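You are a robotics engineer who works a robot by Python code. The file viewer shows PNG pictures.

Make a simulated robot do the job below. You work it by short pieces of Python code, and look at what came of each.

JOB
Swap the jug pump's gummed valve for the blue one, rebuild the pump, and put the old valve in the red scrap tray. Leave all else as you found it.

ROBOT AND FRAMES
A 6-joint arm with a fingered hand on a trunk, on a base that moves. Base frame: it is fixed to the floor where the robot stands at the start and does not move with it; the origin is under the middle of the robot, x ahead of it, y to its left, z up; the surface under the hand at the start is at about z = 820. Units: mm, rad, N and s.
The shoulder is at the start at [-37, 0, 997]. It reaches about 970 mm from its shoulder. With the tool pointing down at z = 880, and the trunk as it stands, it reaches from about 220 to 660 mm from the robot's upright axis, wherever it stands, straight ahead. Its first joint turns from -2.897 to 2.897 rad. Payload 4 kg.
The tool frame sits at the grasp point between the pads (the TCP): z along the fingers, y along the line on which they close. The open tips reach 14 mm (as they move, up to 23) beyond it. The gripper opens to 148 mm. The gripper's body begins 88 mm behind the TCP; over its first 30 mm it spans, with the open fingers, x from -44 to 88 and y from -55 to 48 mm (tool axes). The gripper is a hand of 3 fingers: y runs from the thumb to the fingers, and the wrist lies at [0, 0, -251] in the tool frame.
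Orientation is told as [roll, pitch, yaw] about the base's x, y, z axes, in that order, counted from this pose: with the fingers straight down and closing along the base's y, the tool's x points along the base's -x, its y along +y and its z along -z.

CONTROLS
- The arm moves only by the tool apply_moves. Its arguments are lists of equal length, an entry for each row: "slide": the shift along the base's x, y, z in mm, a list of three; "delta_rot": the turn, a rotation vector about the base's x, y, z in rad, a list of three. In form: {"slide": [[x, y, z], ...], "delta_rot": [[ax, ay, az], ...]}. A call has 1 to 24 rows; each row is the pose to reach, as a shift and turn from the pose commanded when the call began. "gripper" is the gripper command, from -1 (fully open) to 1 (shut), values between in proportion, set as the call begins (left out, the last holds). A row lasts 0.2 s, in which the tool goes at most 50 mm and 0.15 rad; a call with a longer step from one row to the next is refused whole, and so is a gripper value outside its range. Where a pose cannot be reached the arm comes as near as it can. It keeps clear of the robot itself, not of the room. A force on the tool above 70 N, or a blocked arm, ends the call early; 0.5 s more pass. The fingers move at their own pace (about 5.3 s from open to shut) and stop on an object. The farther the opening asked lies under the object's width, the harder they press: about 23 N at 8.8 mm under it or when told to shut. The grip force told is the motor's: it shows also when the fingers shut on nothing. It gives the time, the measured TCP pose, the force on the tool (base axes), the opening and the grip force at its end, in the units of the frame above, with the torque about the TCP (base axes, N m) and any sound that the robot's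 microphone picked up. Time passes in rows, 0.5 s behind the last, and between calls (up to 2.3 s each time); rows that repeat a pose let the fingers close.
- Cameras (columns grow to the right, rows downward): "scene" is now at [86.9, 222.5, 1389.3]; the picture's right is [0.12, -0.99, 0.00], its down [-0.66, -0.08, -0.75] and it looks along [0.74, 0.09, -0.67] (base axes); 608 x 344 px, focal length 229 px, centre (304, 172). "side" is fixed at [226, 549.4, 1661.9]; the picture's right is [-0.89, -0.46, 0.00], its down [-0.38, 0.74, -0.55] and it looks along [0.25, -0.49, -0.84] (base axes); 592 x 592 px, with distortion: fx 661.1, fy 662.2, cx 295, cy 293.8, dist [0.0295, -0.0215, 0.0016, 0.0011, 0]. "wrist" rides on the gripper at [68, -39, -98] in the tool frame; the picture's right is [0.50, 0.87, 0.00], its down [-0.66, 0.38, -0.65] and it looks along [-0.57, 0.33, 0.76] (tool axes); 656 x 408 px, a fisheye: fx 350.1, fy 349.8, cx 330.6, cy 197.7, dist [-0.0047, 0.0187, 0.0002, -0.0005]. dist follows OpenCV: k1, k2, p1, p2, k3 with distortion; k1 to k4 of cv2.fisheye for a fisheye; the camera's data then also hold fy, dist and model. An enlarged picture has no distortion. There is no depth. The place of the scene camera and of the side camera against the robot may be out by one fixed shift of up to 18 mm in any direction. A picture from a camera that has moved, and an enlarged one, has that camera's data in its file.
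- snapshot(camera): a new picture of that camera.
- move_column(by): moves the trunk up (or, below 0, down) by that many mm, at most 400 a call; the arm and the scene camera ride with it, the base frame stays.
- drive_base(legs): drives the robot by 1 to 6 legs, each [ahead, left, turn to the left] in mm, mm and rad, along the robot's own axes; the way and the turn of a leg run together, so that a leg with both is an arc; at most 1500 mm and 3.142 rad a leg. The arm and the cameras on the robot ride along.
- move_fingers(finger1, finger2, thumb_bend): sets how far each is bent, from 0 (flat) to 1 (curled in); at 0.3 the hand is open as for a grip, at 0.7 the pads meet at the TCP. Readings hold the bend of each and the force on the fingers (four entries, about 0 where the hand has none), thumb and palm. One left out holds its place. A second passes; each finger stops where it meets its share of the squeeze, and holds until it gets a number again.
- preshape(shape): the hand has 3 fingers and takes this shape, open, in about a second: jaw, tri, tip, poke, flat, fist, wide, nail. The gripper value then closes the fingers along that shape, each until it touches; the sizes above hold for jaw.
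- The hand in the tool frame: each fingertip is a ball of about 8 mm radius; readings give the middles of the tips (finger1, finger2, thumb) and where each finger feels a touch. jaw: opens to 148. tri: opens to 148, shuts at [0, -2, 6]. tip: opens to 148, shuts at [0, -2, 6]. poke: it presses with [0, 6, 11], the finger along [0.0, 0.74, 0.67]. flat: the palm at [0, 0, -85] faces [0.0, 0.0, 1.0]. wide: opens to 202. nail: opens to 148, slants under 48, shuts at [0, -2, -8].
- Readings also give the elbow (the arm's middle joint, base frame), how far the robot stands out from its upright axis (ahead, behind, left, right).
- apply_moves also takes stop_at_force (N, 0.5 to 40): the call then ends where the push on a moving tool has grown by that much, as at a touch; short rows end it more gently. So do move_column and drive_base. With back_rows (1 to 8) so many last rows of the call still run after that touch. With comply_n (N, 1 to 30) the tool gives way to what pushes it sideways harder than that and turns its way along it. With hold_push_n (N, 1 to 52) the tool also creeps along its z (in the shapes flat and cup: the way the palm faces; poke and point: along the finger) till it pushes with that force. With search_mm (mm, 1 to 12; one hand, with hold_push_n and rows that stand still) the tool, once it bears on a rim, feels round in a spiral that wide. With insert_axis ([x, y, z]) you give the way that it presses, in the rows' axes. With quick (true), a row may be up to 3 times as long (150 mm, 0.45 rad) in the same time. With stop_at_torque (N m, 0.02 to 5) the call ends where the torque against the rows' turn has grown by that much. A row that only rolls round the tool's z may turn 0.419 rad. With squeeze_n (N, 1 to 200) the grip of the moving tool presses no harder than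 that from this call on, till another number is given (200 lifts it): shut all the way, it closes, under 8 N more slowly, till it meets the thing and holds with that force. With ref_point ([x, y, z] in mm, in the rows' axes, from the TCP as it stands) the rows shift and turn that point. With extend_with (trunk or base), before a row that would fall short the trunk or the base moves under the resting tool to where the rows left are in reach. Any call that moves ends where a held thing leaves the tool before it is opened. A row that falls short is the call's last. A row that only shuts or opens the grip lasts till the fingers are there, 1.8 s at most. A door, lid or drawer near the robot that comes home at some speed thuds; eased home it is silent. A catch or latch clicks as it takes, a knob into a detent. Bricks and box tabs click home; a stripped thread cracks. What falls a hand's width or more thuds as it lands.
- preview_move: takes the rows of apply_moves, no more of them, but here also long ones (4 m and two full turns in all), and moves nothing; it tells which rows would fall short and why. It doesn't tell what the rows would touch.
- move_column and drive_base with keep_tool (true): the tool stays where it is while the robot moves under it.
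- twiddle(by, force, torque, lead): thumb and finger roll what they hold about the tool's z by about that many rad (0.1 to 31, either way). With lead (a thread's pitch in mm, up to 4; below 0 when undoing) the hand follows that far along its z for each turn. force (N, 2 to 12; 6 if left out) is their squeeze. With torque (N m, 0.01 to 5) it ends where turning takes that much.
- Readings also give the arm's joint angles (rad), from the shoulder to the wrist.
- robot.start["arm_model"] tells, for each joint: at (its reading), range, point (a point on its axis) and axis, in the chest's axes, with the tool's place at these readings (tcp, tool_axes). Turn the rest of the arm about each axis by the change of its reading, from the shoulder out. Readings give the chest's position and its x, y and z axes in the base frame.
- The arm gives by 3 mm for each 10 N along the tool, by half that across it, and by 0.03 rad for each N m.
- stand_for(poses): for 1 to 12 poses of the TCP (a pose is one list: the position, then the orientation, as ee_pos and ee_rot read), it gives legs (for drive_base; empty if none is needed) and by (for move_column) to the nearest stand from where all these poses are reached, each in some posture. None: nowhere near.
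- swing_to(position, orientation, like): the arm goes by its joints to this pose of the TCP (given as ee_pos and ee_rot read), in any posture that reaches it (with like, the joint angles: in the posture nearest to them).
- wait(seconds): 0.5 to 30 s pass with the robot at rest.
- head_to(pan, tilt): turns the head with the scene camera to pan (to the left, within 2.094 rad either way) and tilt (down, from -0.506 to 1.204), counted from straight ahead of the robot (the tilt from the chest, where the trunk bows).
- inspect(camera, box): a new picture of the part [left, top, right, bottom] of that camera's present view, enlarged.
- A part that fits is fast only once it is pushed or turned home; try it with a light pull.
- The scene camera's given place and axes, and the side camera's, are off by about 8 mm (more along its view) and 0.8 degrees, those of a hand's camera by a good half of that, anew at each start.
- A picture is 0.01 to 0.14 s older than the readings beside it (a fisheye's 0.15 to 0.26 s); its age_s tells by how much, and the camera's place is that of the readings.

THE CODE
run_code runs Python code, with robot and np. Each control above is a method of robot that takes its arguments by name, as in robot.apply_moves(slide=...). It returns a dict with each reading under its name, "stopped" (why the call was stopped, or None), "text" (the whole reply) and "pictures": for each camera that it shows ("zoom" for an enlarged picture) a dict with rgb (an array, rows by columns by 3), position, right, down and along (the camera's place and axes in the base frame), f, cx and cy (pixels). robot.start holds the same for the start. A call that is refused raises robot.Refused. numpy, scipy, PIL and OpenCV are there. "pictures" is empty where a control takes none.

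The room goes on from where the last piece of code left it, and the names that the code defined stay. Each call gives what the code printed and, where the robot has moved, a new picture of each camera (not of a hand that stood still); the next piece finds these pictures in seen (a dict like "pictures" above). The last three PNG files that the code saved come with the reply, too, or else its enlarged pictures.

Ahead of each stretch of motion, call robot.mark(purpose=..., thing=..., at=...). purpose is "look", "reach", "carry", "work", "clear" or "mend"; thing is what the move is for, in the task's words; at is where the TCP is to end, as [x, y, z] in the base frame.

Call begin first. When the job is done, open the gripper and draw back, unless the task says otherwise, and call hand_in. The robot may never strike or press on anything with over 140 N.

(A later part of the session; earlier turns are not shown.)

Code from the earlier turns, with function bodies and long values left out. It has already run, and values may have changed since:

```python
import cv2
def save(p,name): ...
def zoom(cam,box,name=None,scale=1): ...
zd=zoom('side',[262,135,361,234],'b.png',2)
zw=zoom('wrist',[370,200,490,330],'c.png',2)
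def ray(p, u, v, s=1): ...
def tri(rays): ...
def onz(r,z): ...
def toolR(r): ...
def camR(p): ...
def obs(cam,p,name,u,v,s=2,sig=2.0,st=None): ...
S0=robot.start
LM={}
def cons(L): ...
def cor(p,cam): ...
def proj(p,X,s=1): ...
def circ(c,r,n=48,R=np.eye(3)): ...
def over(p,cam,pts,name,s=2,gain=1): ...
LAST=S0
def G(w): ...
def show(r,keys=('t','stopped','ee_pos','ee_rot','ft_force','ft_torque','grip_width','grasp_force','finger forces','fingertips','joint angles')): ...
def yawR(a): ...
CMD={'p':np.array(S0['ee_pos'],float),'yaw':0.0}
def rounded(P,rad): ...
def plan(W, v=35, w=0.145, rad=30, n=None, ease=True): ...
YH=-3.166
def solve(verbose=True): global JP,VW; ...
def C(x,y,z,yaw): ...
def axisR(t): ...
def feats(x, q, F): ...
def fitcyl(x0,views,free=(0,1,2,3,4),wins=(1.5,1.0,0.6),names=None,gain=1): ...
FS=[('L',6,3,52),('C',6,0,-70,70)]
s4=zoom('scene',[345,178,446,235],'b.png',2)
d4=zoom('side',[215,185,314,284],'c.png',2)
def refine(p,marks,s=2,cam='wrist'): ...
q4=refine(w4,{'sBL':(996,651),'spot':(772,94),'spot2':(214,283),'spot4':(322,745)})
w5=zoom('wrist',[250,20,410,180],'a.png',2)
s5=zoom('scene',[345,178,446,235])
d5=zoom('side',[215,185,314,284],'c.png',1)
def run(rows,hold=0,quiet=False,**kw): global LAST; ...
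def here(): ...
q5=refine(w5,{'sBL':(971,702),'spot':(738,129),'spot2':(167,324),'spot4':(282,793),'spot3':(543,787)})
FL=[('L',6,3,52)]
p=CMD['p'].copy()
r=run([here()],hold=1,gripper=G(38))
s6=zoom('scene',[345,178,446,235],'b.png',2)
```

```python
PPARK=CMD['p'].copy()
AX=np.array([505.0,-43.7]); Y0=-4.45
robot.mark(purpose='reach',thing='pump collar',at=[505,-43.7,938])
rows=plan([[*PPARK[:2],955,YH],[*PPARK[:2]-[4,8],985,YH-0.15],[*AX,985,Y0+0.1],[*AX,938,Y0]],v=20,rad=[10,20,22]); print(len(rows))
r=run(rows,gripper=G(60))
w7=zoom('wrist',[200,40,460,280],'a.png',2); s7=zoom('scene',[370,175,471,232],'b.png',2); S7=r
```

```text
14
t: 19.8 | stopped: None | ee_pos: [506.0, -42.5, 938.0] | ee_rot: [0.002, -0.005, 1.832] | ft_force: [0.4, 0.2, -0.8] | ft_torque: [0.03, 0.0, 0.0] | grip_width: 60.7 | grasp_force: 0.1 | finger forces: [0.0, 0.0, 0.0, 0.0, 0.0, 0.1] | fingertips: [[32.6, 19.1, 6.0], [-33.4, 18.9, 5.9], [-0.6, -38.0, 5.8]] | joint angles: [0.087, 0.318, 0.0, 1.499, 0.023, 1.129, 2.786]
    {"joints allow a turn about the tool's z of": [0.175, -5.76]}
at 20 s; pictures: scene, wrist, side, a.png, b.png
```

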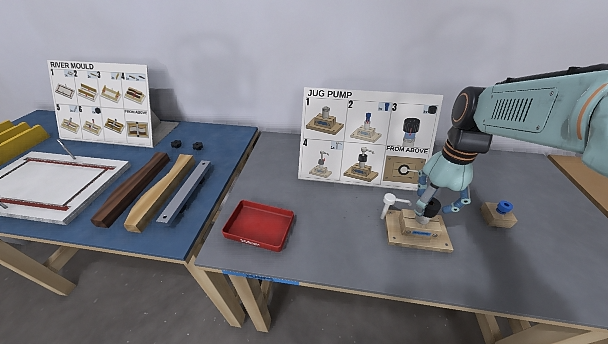

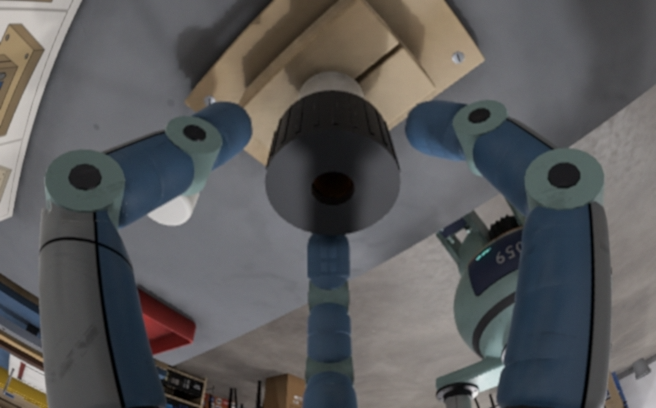

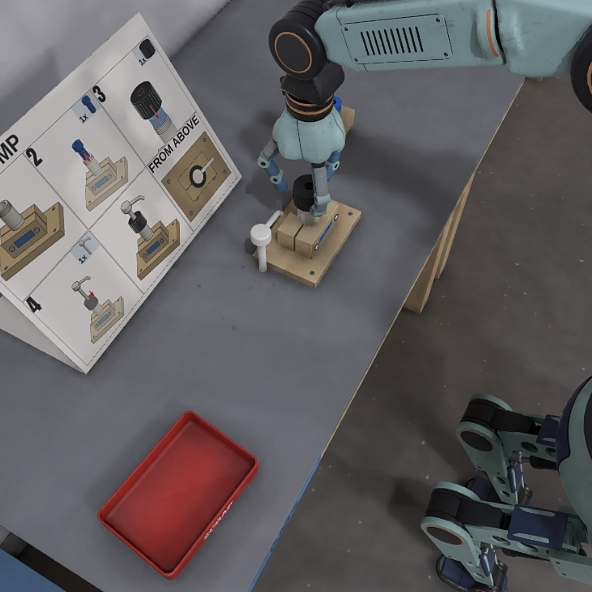

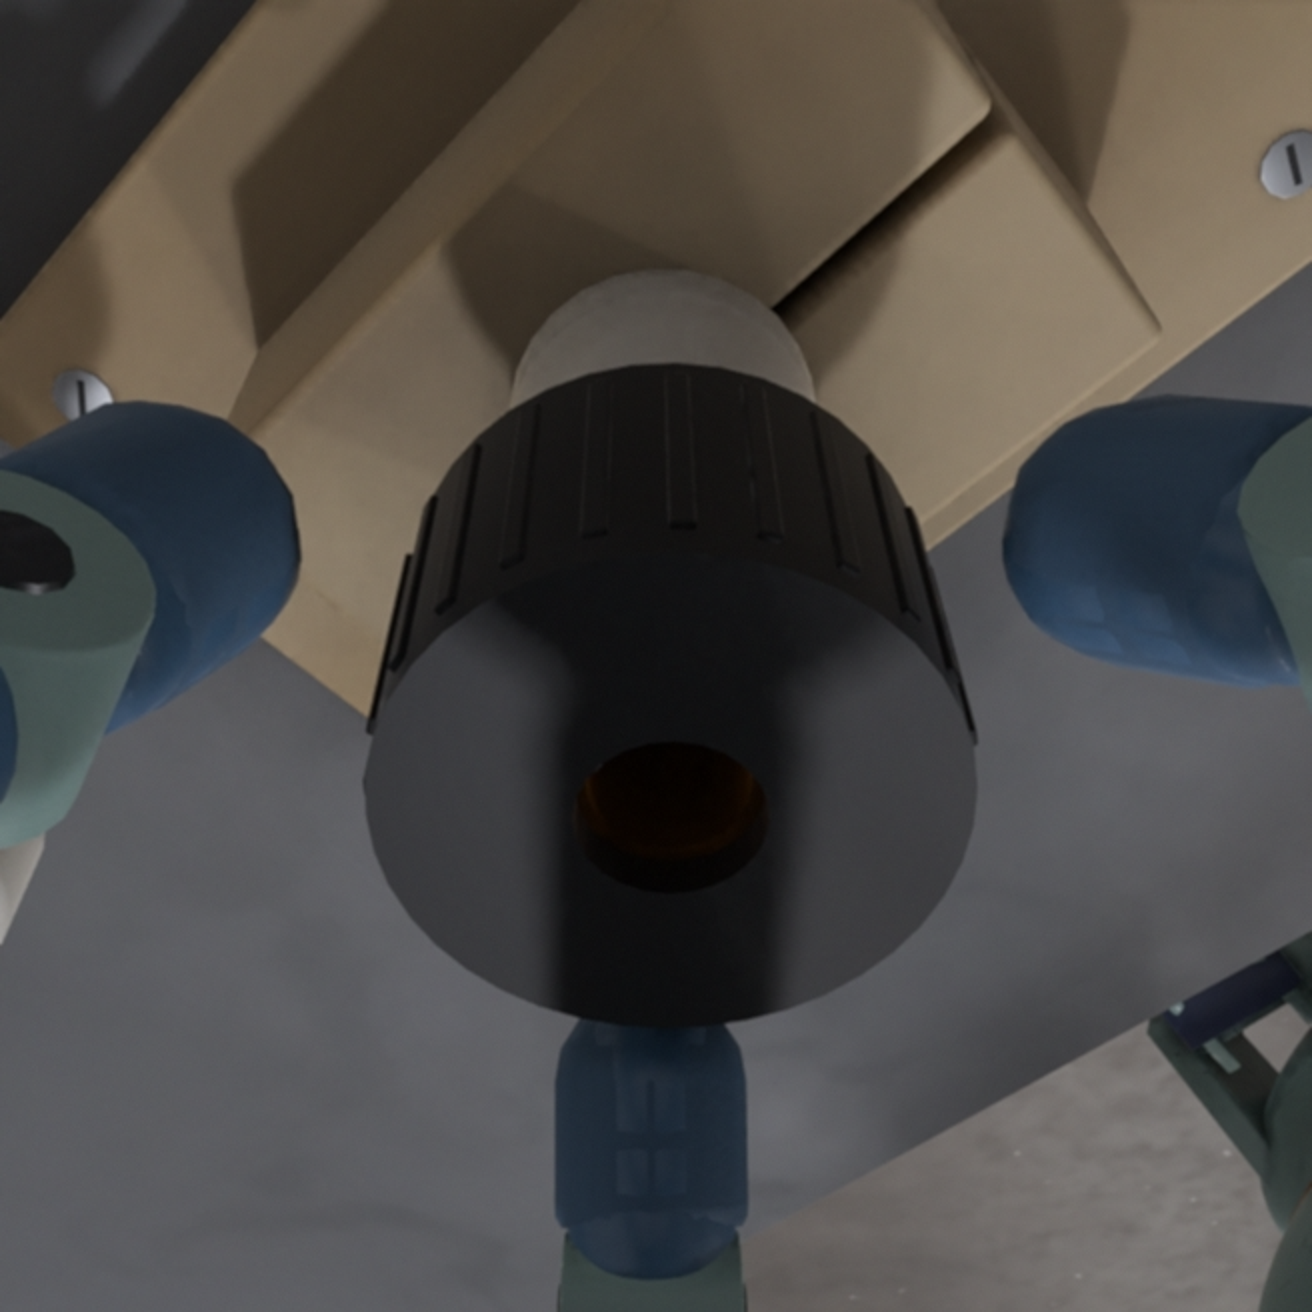

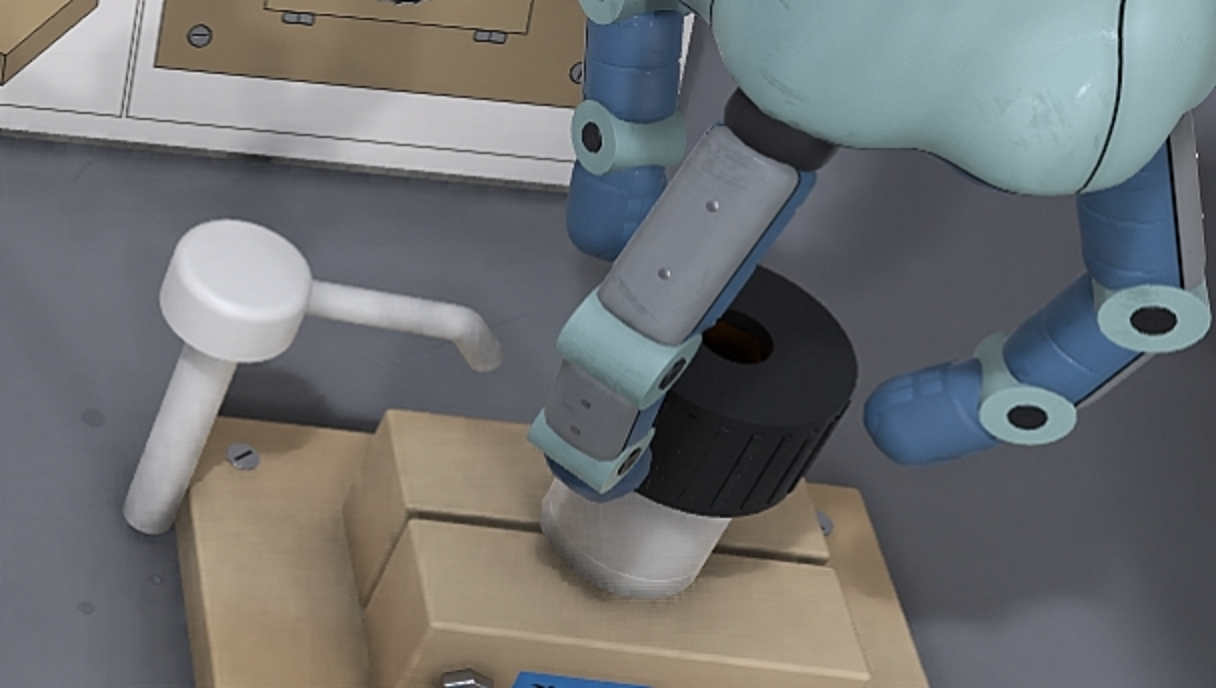

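```python
def intool(X,st): return toolR(st).T@(np.array(X)-st['ee_pos'])
FC=[('C',23.2,0,50,310),('C',7.25,0,0,359)]
xc=fitcyl([505.4,-43.4,943.7,0,0],[(w7,'wrist',FC)],free=(0,1,2),wins=(2.5,1.5,0.6),names='a.png',gain=1.6)
print(xc[:3]-S7['ee_pos'],intool(xc[:3],S7))
xc0=fitcyl([505.4,-43.4,943.7,0,0],[(s6,'scene',[('C',23.2,0,0,359),('C',7.25,0,0,359),('C',23.2,-30,-70,70)]),(zd,'side',[('C',23.2,0,-130,130),('C',23.2,-30,-70,70)]),(zw,'wrist',[('C',23.2,0,-130,130),('C',23.2,-30,-70,70)])],free=(0,1,2),names='b.png',gain=1.6)
```

```text
fit [505.06 -43.34 940.9 ] tilt deg [0. 0.] med res 0.09
[-0.941 -0.84   2.898] [ 0.554  1.132 -2.898]
fit [505.18 -42.97 944.58] tilt deg [0. 0.] med res 0.06
at 20 s; pictures: a.png, b.png
```

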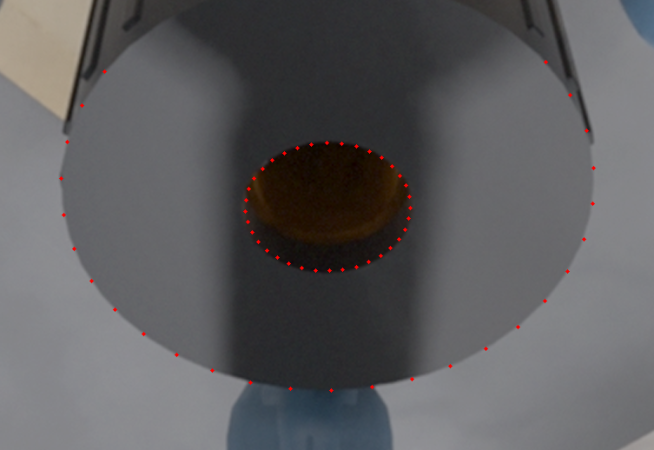

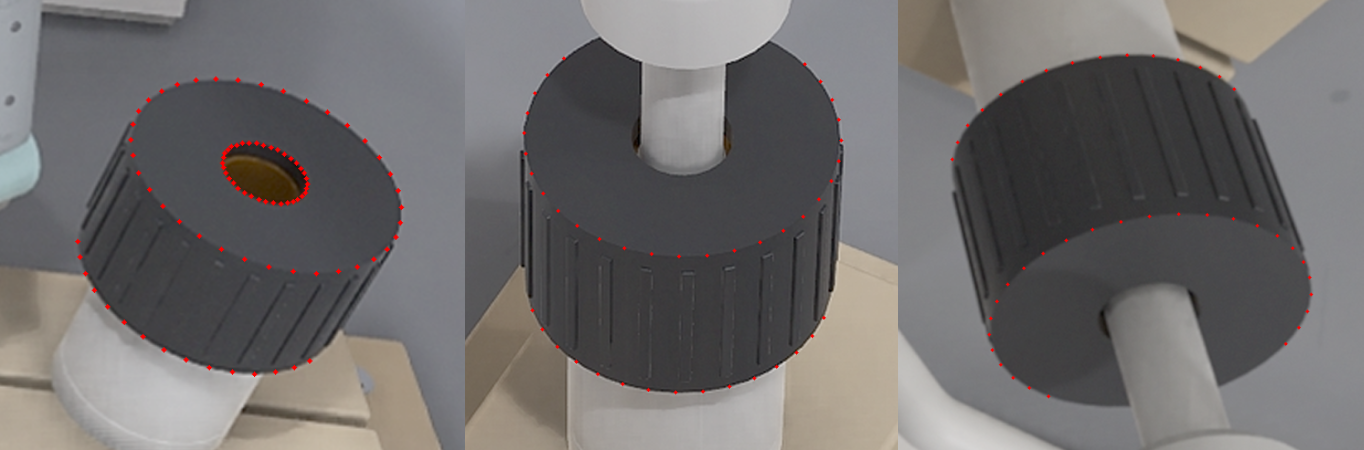

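```python
AX=np.array([504.3,-44.4])
r=run([[*AX,937.5,Y0]],hold=4,gripper=1); S8=r
w8=zoom('wrist',[200,40,460,280],'a.png',1)
robot.mark(purpose='work',thing='pump collar',at=[504.3,-44.4,941])
if r['grasp_force']>18:
    r=run([[*AX,937.5+dz,Y0+a] for a,dz in ((.05,0.1),(.13,0.3),(.25,0.6),(.39,1.0))]); S9=r
    w9=zoom('wrist',[200,40,460,280],'b.png',1)
```

```text
t: 21.2 | stopped: None | ee_pos: [505.7, -43.7, 938.9] | ee_rot: [0.002, -0.005, 1.832] | ft_force: [0.6, 0.6, -0.5] | ft_torque: [0.0, 0.02, -0.05] | grip_width: 40.9 | grasp_force: 22.5 | finger forces: [17.7, 17.6, 0.0, 0.0, 16.8, 0.0] | fingertips: [[24.2, 14.2, 4.6], [-24.3, 13.6, 5.7], [0.6, -25.9, 5.0]] | joint angles: [0.089, 0.316, 0.0, 1.504, 0.023, 1.126, 2.782]
    {'mean force': [-0.05, -0.19, 0.0], 'touch': [[19.9, 10.9, 5.1], [-19.5, 10.1, 4.7], [0.2, -22.0, 5.0]], "joints allow a turn about the tool's z of": [0.175, -5.76]}
t: 22.4 | stopped: None | ee_pos: [505.7, -43.5, 939.1] | ee_rot: [-0.004, -0.002, 2.225] | ft_force: [-0.7, 0.5, -1.8] | ft_torque: [0.0, 0.03, -0.05] | grip_width: 41.0 | grasp_force: 23.1 | finger forces: [19.5, 20.5, 0.0, 0.0, 19.4, 0.0] | fingertips: [[23.1, 14.4, 5.2], [-23.8, 12.8, 4.9], [0.6, -25.9, 5.0]] | joint angles: [0.089, 0.312, 0.0, 1.51, 0.023, 1.121, 2.389]
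    {'touch': [[19.1, 10.2, 5.2], [-19.7, 11.6, 5.7], [0.0, -22.5, 4.7]], "joints allow a turn about the tool's z of": [0.524, -5.411]}
at 22 s; pictures: scene, wrist, side, a.png, b.png
```

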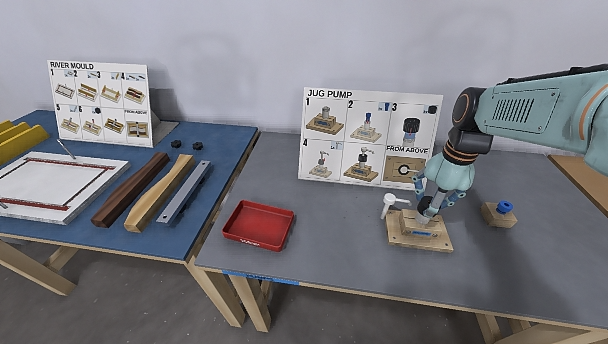

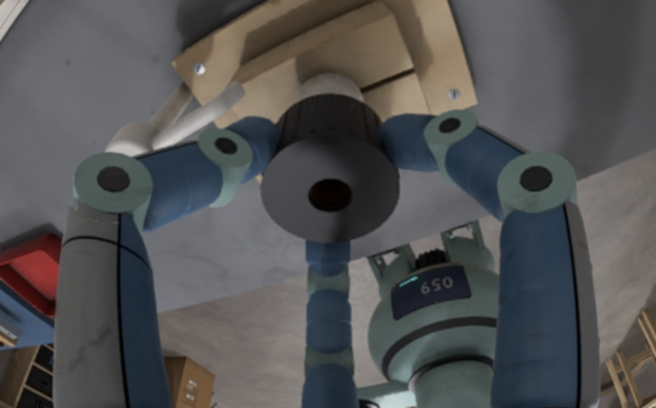

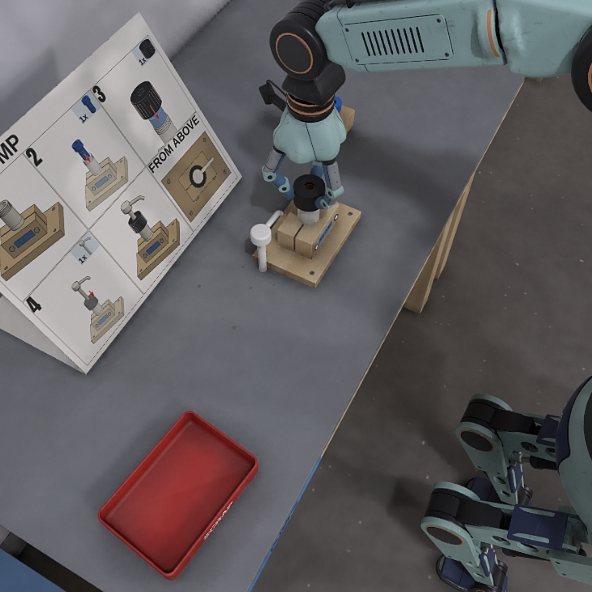

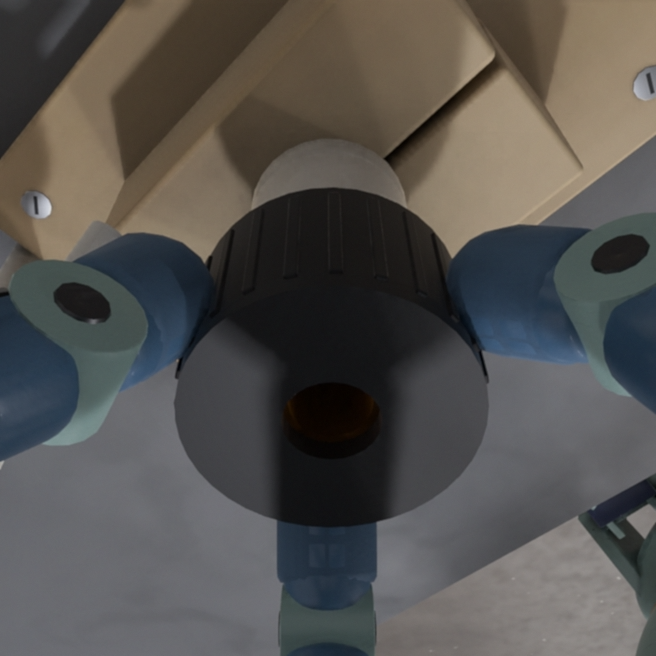

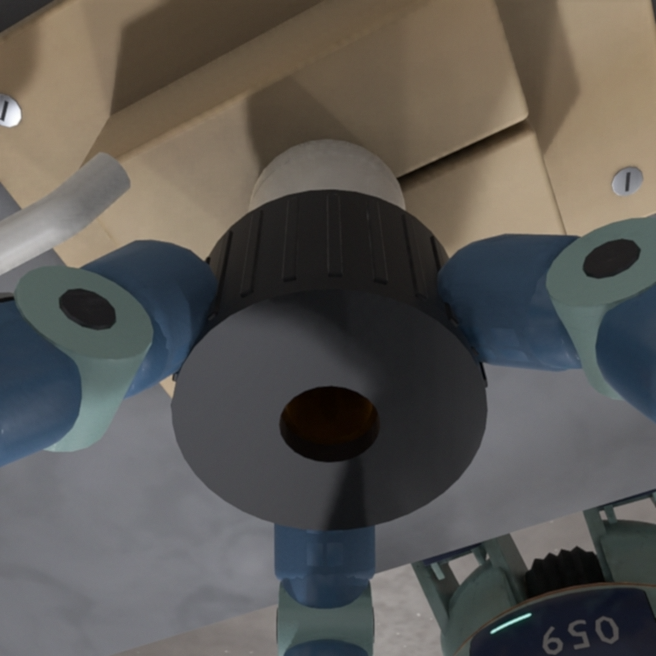

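```python
def roll(y1,dz=0,w=0.40,**kw):
    rows=plan([[*CMD['p'][:2],CMD['p'][2]+dz,y1]],w=w)
    try: return run(rows,**kw)
    except robot.Refused as e:
        print('refused',e); rows[:,:3]=CMD['p']; return run(rows,**kw)
r=roll(1.25,dz=2.5); S10=r; print(CMD)
w10=zoom('wrist',[200,40,460,280],'a.png',1); s10=zoom('scene',[370,175,471,232],'b.png',2)
```

```text
t: 25.7 | stopped: None | ee_pos: [505.1, -43.4, 940.4] | ee_rot: [0.004, -0.005, 1.251] | ft_force: [-0.2, 0.7, 0.0] | ft_torque: [-0.01, 0.01, -0.03] | grip_width: 40.8 | grasp_force: 23.1 | finger forces: [21.1, 21.2, 0.0, 0.0, 19.9, 0.0] | fingertips: [[24.1, 13.3, 4.5], [-23.8, 13.7, 4.5], [0.6, -25.9, 5.0]] | joint angles: [0.091, 0.312, 0.0, 1.501, 0.024, 1.131, -2.922]
    {'touch': [[20.4, 10.7, 5.4], [-18.6, 9.9, 4.9], [0.1, -22.7, 4.9]], "joints allow a turn about the tool's z of": [5.934, 0.0]}
{'p': array([504.3, -44.4, 941. ]), 'yaw': 1.25}
at 26 s; pictures: scene, wrist, side, a.png, b.png
```

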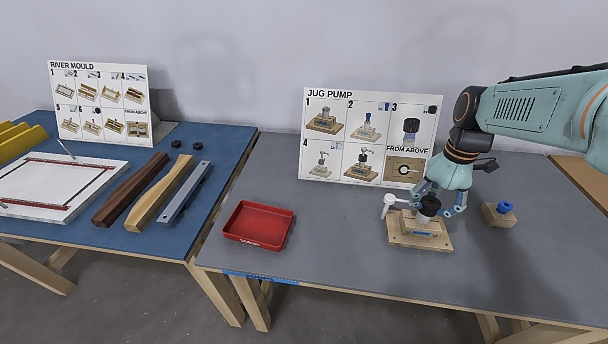

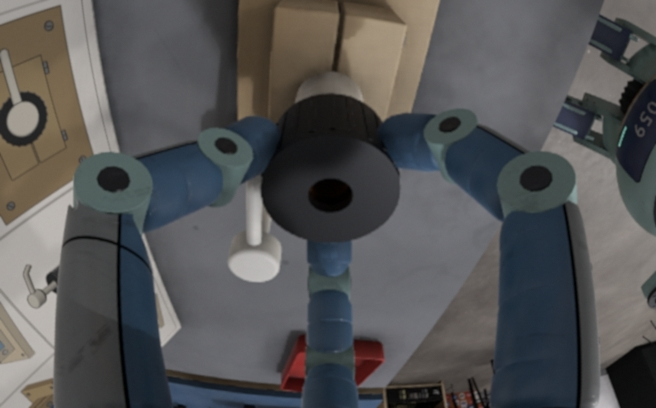

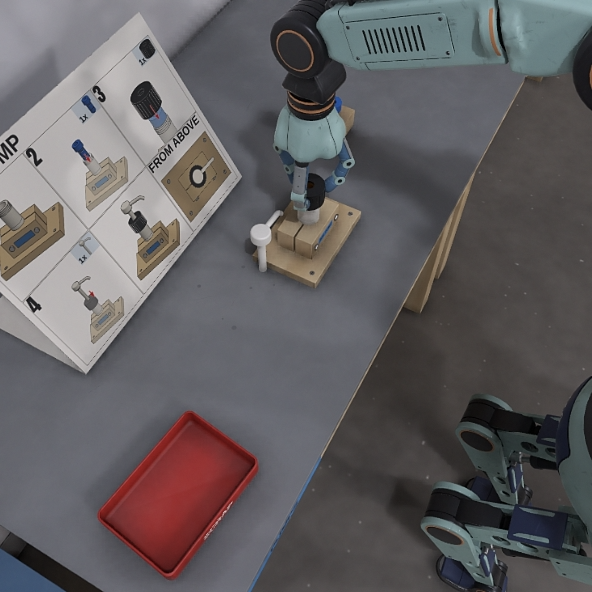

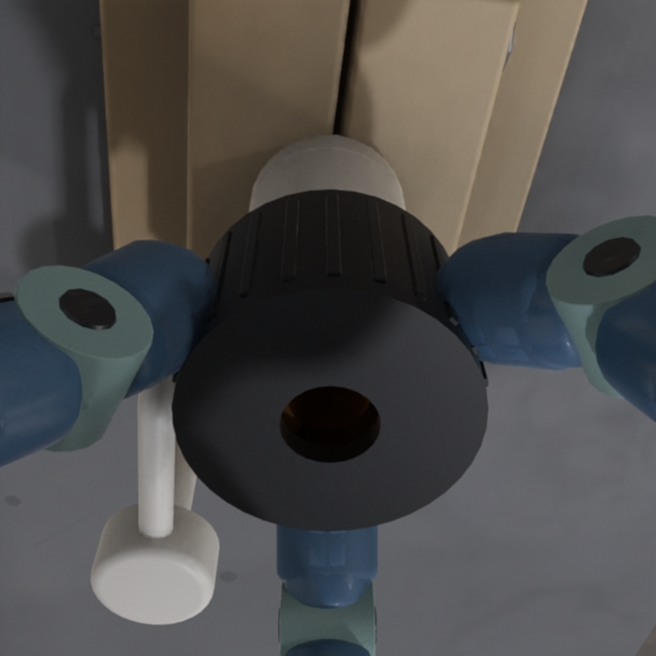

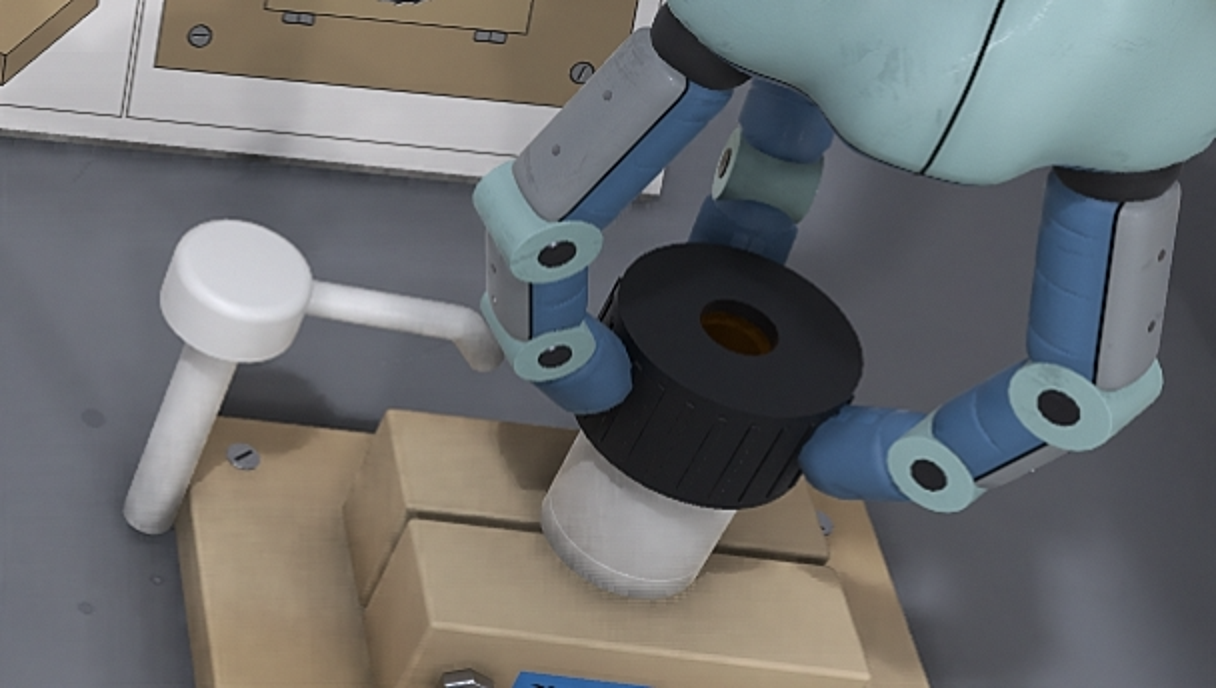

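```python
FCS=[('C',23.2,0,0,359),('C',7.25,0,0,359),('C',23.2,-30,-50,50)]
x=fitcyl(xc0+[0,0,2.7,0,0],[(s10,'scene',FCS)],free=(2,))
p=CMD['p'].copy()
r=run([[*p[:2],p[2]+d,CMD['yaw']] for d in (1,2,3,4,6,9,13,18)],stop_at_force=4); print(CMD)
```

```text
fit [505.18 -42.97 947.3 ] tilt deg [0. 0.] med res 0.1
t: 26.8 | stopped: stopped in row 3: the force on the tool changed by as much as was asked; the commanded pose now lies on the row's line, as far along as the tool got | ee_pos: [505.2, -43.4, 940.5] | ee_rot: [0.004, -0.004, 1.248] | ft_force: [-0.4, -0.3, -1.8] | ft_torque: [0.05, 0.03, -0.02] | grip_width: 40.8 | grasp_force: 23.3 | finger forces: [21.5, 20.7, 0.0, 0.1, 19.7, 0.0] | fingertips: [[24.1, 13.3, 4.5], [-23.8, 13.7, 4.5], [0.6, -25.9, 5.0]] | joint angles: [0.089, 0.312, 0.0, 1.501, 0.023, 1.131, -2.918]
    {'touch': [[20.4, 11.0, 5.3], [-19.2, 11.1, 5.0], [-0.8, -22.1, 4.9]], "joints allow a turn about the tool's z of": [5.934, 0.0]}
{'p': array([504.3, -44.4, 940.5]), 'yaw': 1.25}
at 27 s; pictures: scene, wrist, side
```

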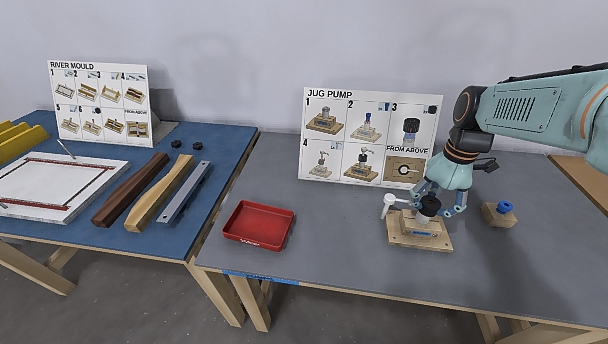

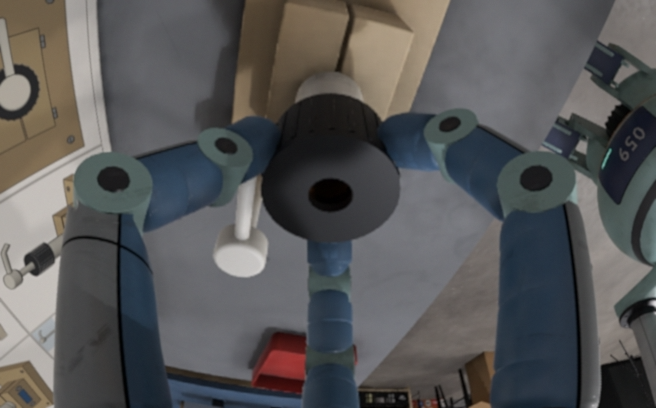

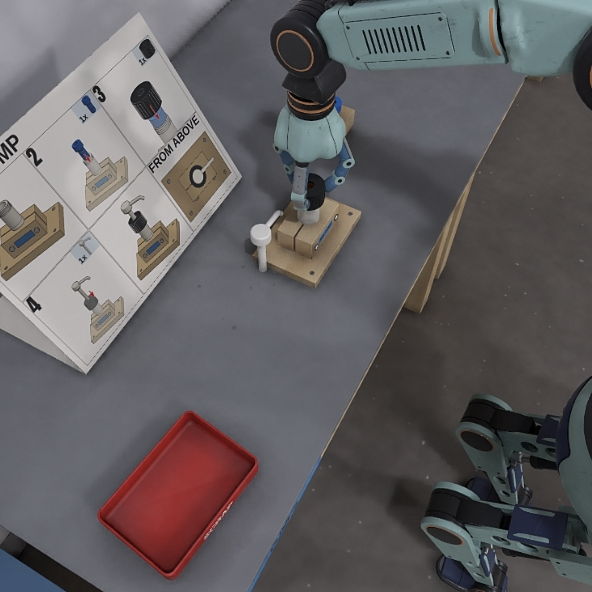

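```python
rows=[here()]*2+list(plan([[*AX,940.2,Y0]],w=0.41))
r=run(rows,gripper=G(55))
r=run([here()],gripper=1)
if r['grasp_force']>18:
    rows=plan([[*AX,940.2,Y0+4.0]],w=0.40); a=rows[:,3]-Y0
    rows[:,2]=940.2+a*3/(2*np.pi)+1.8*np.clip(a/3.0,0,1)
    r=run(rows); S11=r; print(CMD)
    s11=zoom('scene',[370,175,471,232],'b.png',2)
    x=fitcyl(xc0+[0,0,5,0,0],[(s11,'scene',FCS)],free=(2,))
```

```text
t: 31.4 | stopped: None | ee_pos: [505.1, -43.5, 940.2] | ee_rot: [-0.003, -0.003, 1.831] | ft_force: [-0.3, -0.7, -0.2] | ft_torque: [0.03, -0.04, 0.0] | grip_width: 55.1 | grasp_force: 0.0 | finger forces: [0.0, 0.1, 0.1, 0.0, 0.2, 0.1] | fingertips: [[31.0, 17.8, 6.4], [-30.9, 17.9, 7.0], [-0.2, -34.8, 6.1]] | joint angles: [0.091, 0.311, 0.0, 1.506, 0.024, 1.124, 2.78]
    {"joints allow a turn about the tool's z of": [0.175, -5.76]}
t: 32.7 | stopped: None | ee_pos: [504.9, -43.6, 939.1] | ee_rot: [-0.003, -0.005, 1.837] | ft_force: [2.7, 1.2, -1.0] | ft_torque: [0.03, -0.01, -0.03] | grip_width: 39.7 | grasp_force: 23.3 | finger forces: [19.3, 19.5, 0.0, 0.0, 22.3, 0.0] | fingertips: [[23.0, 14.1, 4.6], [-24.1, 13.7, 4.4], [0.5, -25.6, 5.7]] | joint angles: [0.091, 0.311, 0.0, 1.506, 0.024, 1.122, 2.777]
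    {'mean force': [0.82, -0.08, 0.05], 'touch': [[19.1, 10.9, 5.0], [-19.5, 11.5, 4.6], [-0.9, -20.8, 5.9]], "joints allow a turn about the tool's z of": [0.175, -5.76]}
t: 35.5 | stopped: None | ee_pos: [504.4, -43.0, 942.0] | ee_rot: [-0.003, 0.004, -0.447] | ft_force: [-3.7, -1.8, -4.1] | ft_torque: [-0.07, -0.04, -0.02] | grip_width: 39.5 | grasp_force: 22.9 | finger forces: [20.1, 19.7, 0.1, 0.0, 23.1, 0.0] | fingertips: [[23.1, 13.6, 5.5], [-24.1, 13.7, 4.4], [0.5, -25.6, 5.7]] | joint angles: [0.089, 0.311, 0.0, 1.501, 0.017, 1.138, -1.216]
    {'touch': [[19.4, 11.8, 5.4], [-18.4, 11.0, 6.2], [0.1, -21.0, 6.2]], "joints allow a turn about the tool's z of": [4.189, -1.745]}
{'p': array([504.3 , -44.4 , 943.91]), 'yaw': -0.4500000000000002}
fit [505.18 -42.97 949.31] tilt deg [0. 0.] med res 0.06
at 35 s; pictures: scene, wrist, side, b.png
```

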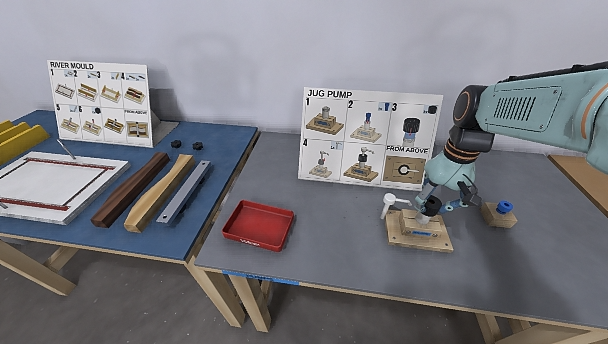

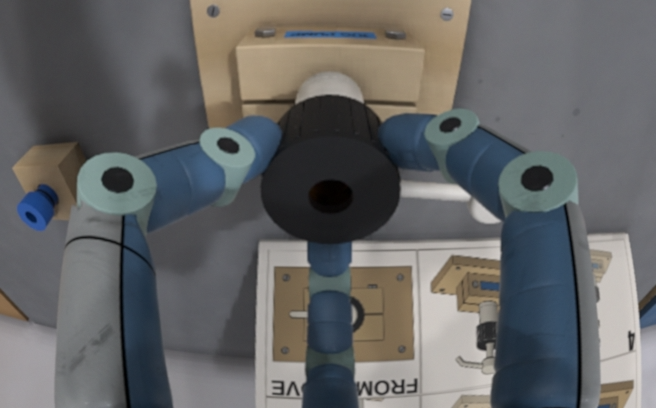

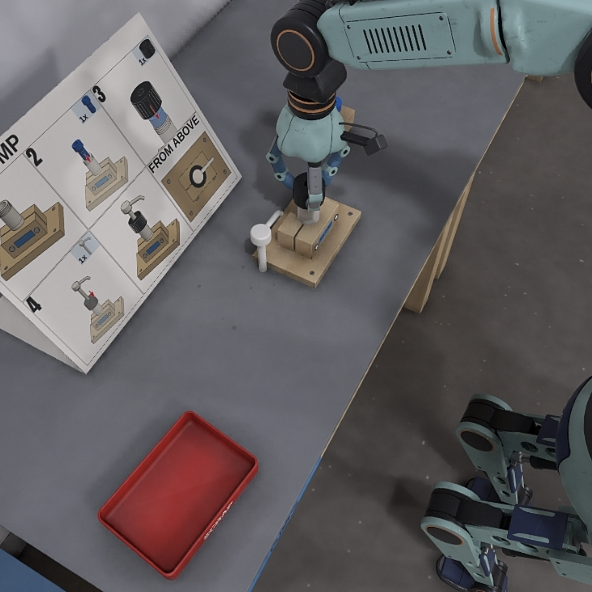

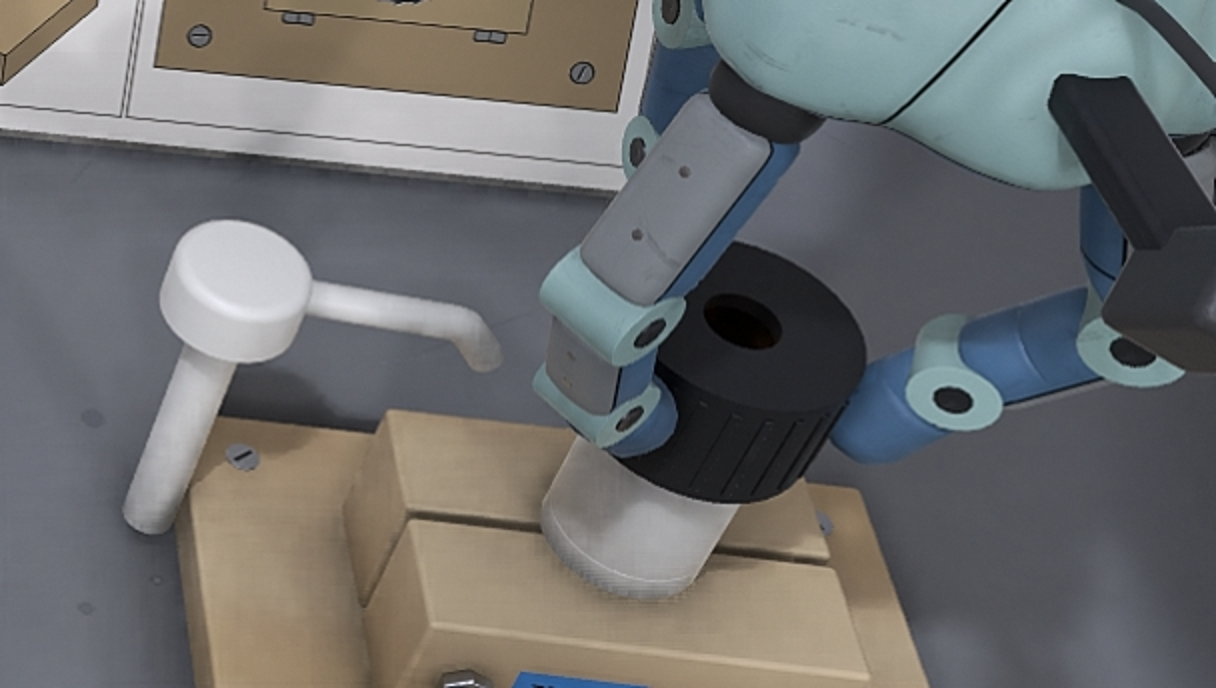

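```python
r=roll(1.28,dz=0.85); print(CMD)
s12=zoom('scene',[370,175,471,232],'b.png',1)
x=fitcyl(xc0+[0,0,6,0,0],[(s12,'scene',FCS)],free=(2,))
```

```text
t: 37.1 | stopped: None | ee_pos: [504.6, -44.0, 943.0] | ee_rot: [-0.003, -0.001, 1.281] | ft_force: [1.2, 0.9, -5.5] | ft_torque: [0.0, -0.04, -0.04] | grip_width: 39.5 | grasp_force: 23.3 | finger forces: [19.0, 21.2, 0.0, 0.1, 22.6, 0.1] | fingertips: [[23.3, 14.5, 5.0], [-24.1, 13.7, 4.4], [0.5, -25.6, 5.7]] | joint angles: [0.089, 0.307, 0.0, 1.504, 0.017, 1.129, -2.946]
    {'touch': [[19.3, 11.7, 5.3], [-20.4, 12.1, 5.4], [-0.4, -21.5, 6.0]], "joints allow a turn about the tool's z of": [5.934, 0.0]}
{'p': array([504.3 , -44.4 , 944.76]), 'yaw': 1.28}
fit [505.18 -42.97 950.09] tilt deg [0. 0.] med res 0.09
at 37 s; pictures: scene, wrist, side, b.png
```

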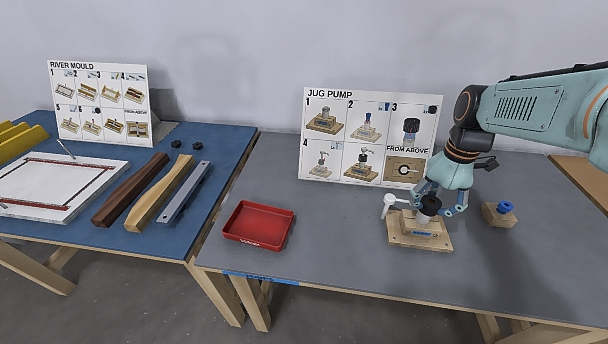

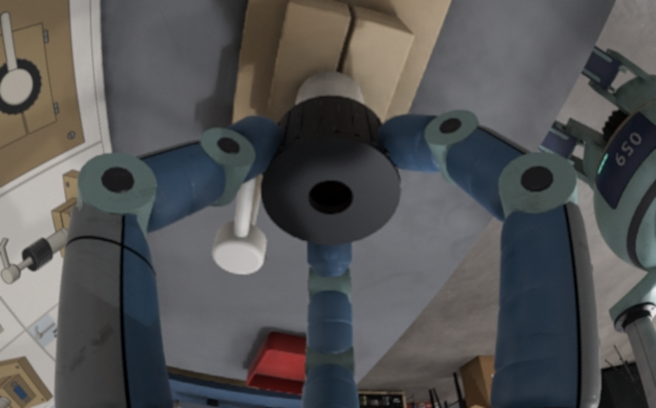

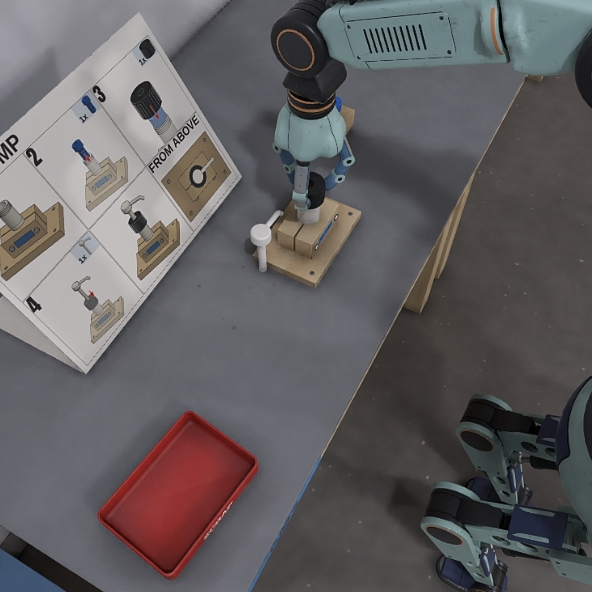

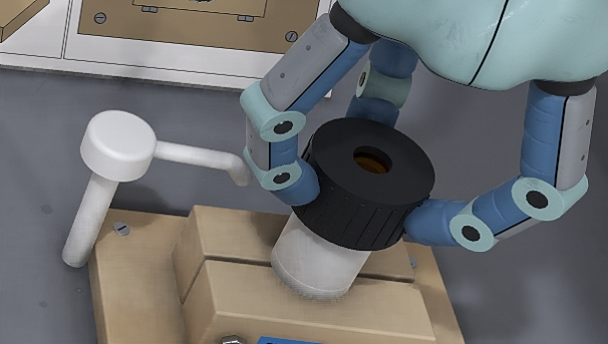

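```python
rows=[[*AX,943.0,CMD['yaw']]]*3+[[*AX,943.0,y] for y in plan([[*AX,943.0,Y0]],w=0.41)[:,3]]
r=run(rows,gripper=G(55),quiet=True)
r=run([here()],gripper=1)
assert r['grasp_force']>18
for y1,dz in ((Y0+1.8,0.86+1.8),(Y0+3.2,0.67),(Y0+4.6,0.67),(1.28,0.54)):
    r=roll(y1,dz=dz)
    s12=zoom('scene',[370,175,471,232],'b.png',1)
    x=fitcyl([*xc0[:2],CMD['p'][2]+6,0,0],[(s12,'scene',FCS)],free=(2,)); print(CMD,'expected',950.09+(y1-Y0)*3/2/np.pi)
    if r['ft_force'][2]>-2: break
```

```text
{"joints allow a turn about the tool's z of": [0.175, -5.76]}
t: 43.0 | stopped: None | ee_pos: [506.7, -42.0, 943.8] | ee_rot: [0.002, -0.003, 1.833] | ft_force: [3.1, 0.2, 0.0] | ft_torque: [0.02, -0.05, -0.04] | grip_width: 40.9 | grasp_force: 22.9 | finger forces: [19.1, 19.1, 0.1, 0.0, 21.8, 0.1] | fingertips: [[23.7, 14.2, 4.6], [-24.0, 14.7, 5.6], [1.1, -26.0, 5.0]] | joint angles: [0.089, 0.309, 0.0, 1.499, 0.023, 1.136, 2.782]
    {'mean force': [0.68, 0.23, 0.04], 'touch': [[20.1, 11.0, 4.1], [-18.6, 12.3, 4.2], [-0.1, -21.8, 5.6]], "joints allow a turn about the tool's z of": [0.175, -5.76]}
t: 44.8 | stopped: None | ee_pos: [505.4, -42.4, 943.5] | ee_rot: [-0.003, -0.003, -2.648] | ft_force: [3.1, 1.4, -5.4] | ft_torque: [0.01, -0.02, -0.05] | grip_width: 40.8 | grasp_force: 23.1 | finger forces: [20.9, 19.8, 0.0, 0.0, 20.5, 0.1] | fingertips: [[23.7, 14.2, 4.6], [-24.0, 14.7, 5.6], [1.1, -26.0, 5.0]] | joint angles: [0.086, 0.305, 0.0, 1.501, 0.017, 1.14, 0.988]
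    {'touch': [[20.0, 10.4, 4.9], [-18.5, 12.6, 4.8], [0.1, -20.1, 4.1]], "joints allow a turn about the tool's z of": [1.92, -3.84]}
fit [505.18 -42.97 950.9 ] tilt deg [0. 0.] med res 0.07
{'p': array([504.3 , -44.4 , 945.66]), 'yaw': -2.6500000000000004} expected 950.9494366926963
t: 46.3 | stopped: None | ee_pos: [504.6, -43.4, 945.1] | ee_rot: [-0.001, 0.001, -1.246] | ft_force: [-0.9, 1.3, -4.9] | ft_torque: [0.02, 0.0, -0.02] | grip_width: 40.8 | grasp_force: 23.7 | finger forces: [19.9, 19.9, 0.0, 0.0, 21.1, 0.1] | fingertips: [[23.7, 14.2, 4.6], [-24.0, 14.7, 5.6], [1.1, -26.0, 5.0]] | joint angles: [0.087, 0.305, 0.0, 1.501, 0.017, 1.14, -0.417]
    {'touch': [[20.0, 11.7, 5.6], [-18.9, 11.9, 5.0], [-0.2, -21.6, 5.5]], "joints allow a turn about the tool's z of": [3.316, -2.443]}
fit [505.18 -42.97 951.67] tilt deg [0. 0.] med res 0.09
{'p': array([504.3 , -44.4 , 946.33]), 'yaw': -1.25} expected 951.6178874536822
t: 47.6 | stopped: None | ee_pos: [505.6, -44.4, 946.0] | ee_rot: [0.0, 0.002, 0.148] | ft_force: [1.3, 0.6, -5.7] | ft_torque: [-0.01, -0.02, -0.03] | grip_width: 40.8 | grasp_force: 22.5 | finger forces: [19.6, 20.1, 0.0, 0.1, 20.6, 0.0] | fingertips: [[23.7, 14.2, 4.6], [-24.0, 14.7, 5.6], [1.1, -26.0, 5.0]] | joint angles: [0.089, 0.305, 0.0, 1.499, 0.019, 1.141, -1.815]
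    {'touch': [[20.0, 11.1, 4.8], [-19.7, 12.0, 4.8], [-0.1, -22.2, 4.6]], "joints allow a turn about the tool's z of": [4.712, -1.047]}
fit [505.18 -42.97 952.25] tilt deg [0. 0.] med res 0.05
{'p': array([504.3, -44.4, 947. ]), 'yaw': 0.14999999999999947} expected 952.2863382146681
t: 48.7 | stopped: None | ee_pos: [506.0, -43.9, 946.5] | ee_rot: [0.001, 0.003, 1.283] | ft_force: [1.9, 0.4, -8.9] | ft_torque: [0.02, -0.03, -0.03] | grip_width: 40.5 | grasp_force: 23.2 | finger forces: [19.1, 19.7, 0.0, 0.0, 21.6, 0.0] | fingertips: [[23.7, 14.2, 4.6], [-24.0, 14.7, 5.6], [-0.8, -27.3, 5.0]] | joint angles: [0.087, 0.305, 0.0, 1.496, 0.017, 1.143, -2.944]
    {'touch': [[19.2, 10.9, 5.6], [-19.5, 12.1, 5.2], [-0.3, -21.9, 4.9]], "joints allow a turn about the tool's z of": [5.934, 0.0]}
fit [505.18 -42.97 952.87] tilt deg [0. 0.] med res 0.1
{'p': array([504.3 , -44.4 , 947.54]), 'yaw': 1.28} expected 952.8258734717497
at 49 s; pictures: scene, wrist, side, b.png
```

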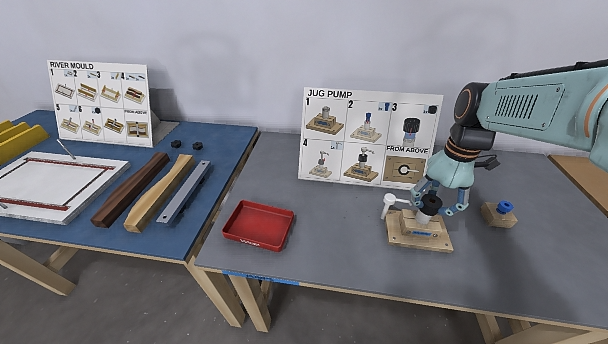

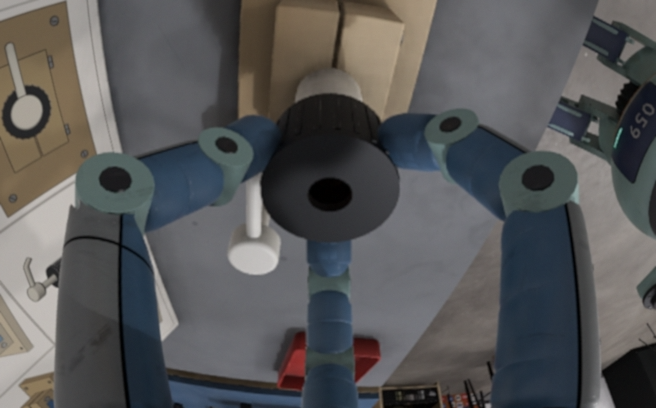

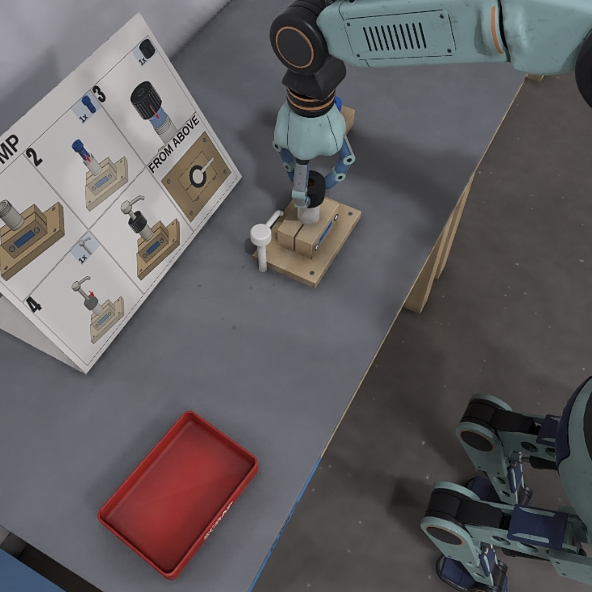

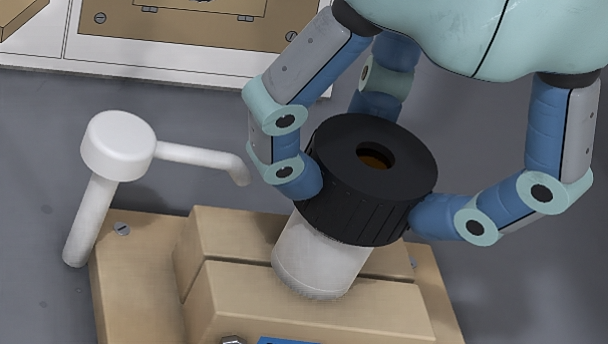

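```python
rows=[[*AX,945.8,CMD['yaw']]]*3+[[*AX,945.8,y] for y in plan([[*AX,945.8,Y0]],w=0.41)[:,3]]
r=run(rows,gripper=G(55),quiet=True)
r=run([here()],gripper=1)
assert r['grasp_force']>18
for y1,dz in ((Y0+2.6,1.24+1.6),(Y0+4.2,0.76),(1.28,0.73)):
    r=roll(y1,dz=dz)
    s12=zoom('scene',[370,175,471,232],'b.png',2)
    x=fitcyl([*xc0[:2],CMD['p'][2]+6,0,0],[(s12,'scene',FCS)],free=(2,)); print(CMD,'expected',952.85+(y1-Y0)*3/2/np.pi)
    if r['ft_force'][2]>-2: break
```

```text
{"joints allow a turn about the tool's z of": [0.175, -5.76]}
t: 54.4 | stopped: None | ee_pos: [504.8, -44.2, 946.2] | ee_rot: [0.0, -0.005, 1.836] | ft_force: [0.8, 0.2, -0.4] | ft_torque: [0.0, -0.04, -0.04] | grip_width: 40.3 | grasp_force: 22.7 | finger forces: [18.9, 17.9, 0.0, 0.0, 19.4, 0.0] | fingertips: [[23.2, 14.3, 6.4], [-24.6, 13.0, 5.1], [-0.1, -26.1, 4.4]] | joint angles: [0.091, 0.305, 0.0, 1.496, 0.024, 1.145, 2.779]
    {'mean force': [0.13, -0.08, 0.11], 'touch': [[18.8, 10.3, 5.9], [-19.7, 12.3, 5.1], [-1.3, -22.7, 5.2]], "joints allow a turn about the tool's z of": [0.175, -5.76]}
t: 56.4 | stopped: None | ee_pos: [505.2, -44.1, 948.6] | ee_rot: [0.003, -0.003, -1.847] | ft_force: [-0.6, -0.2, -0.7] | ft_torque: [-0.03, 0.02, 0.0] | grip_width: 40.6 | grasp_force: 23.5 | finger forces: [21.6, 20.2, 0.0, 0.0, 21.3, 0.0] | fingertips: [[23.7, 13.2, 4.9], [-24.6, 13.0, 5.1], [-0.1, -26.1, 4.4]] | joint angles: [0.087, 0.302, 0.0, 1.494, 0.017, 1.145, 0.185]
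    {'touch': [[19.2, 10.8, 5.5], [-19.1, 11.7, 4.9], [0.3, -22.3, 4.8]], "joints allow a turn about the tool's z of": [2.793, -3.142]}
fit [505.18 -42.97 956.49] tilt deg [0. 0.] med res 0.18
{'p': array([504.3 , -44.4 , 948.64]), 'yaw': -1.85} expected 954.0914085561168
at 56 s; pictures: scene, wrist, side, b.png
```

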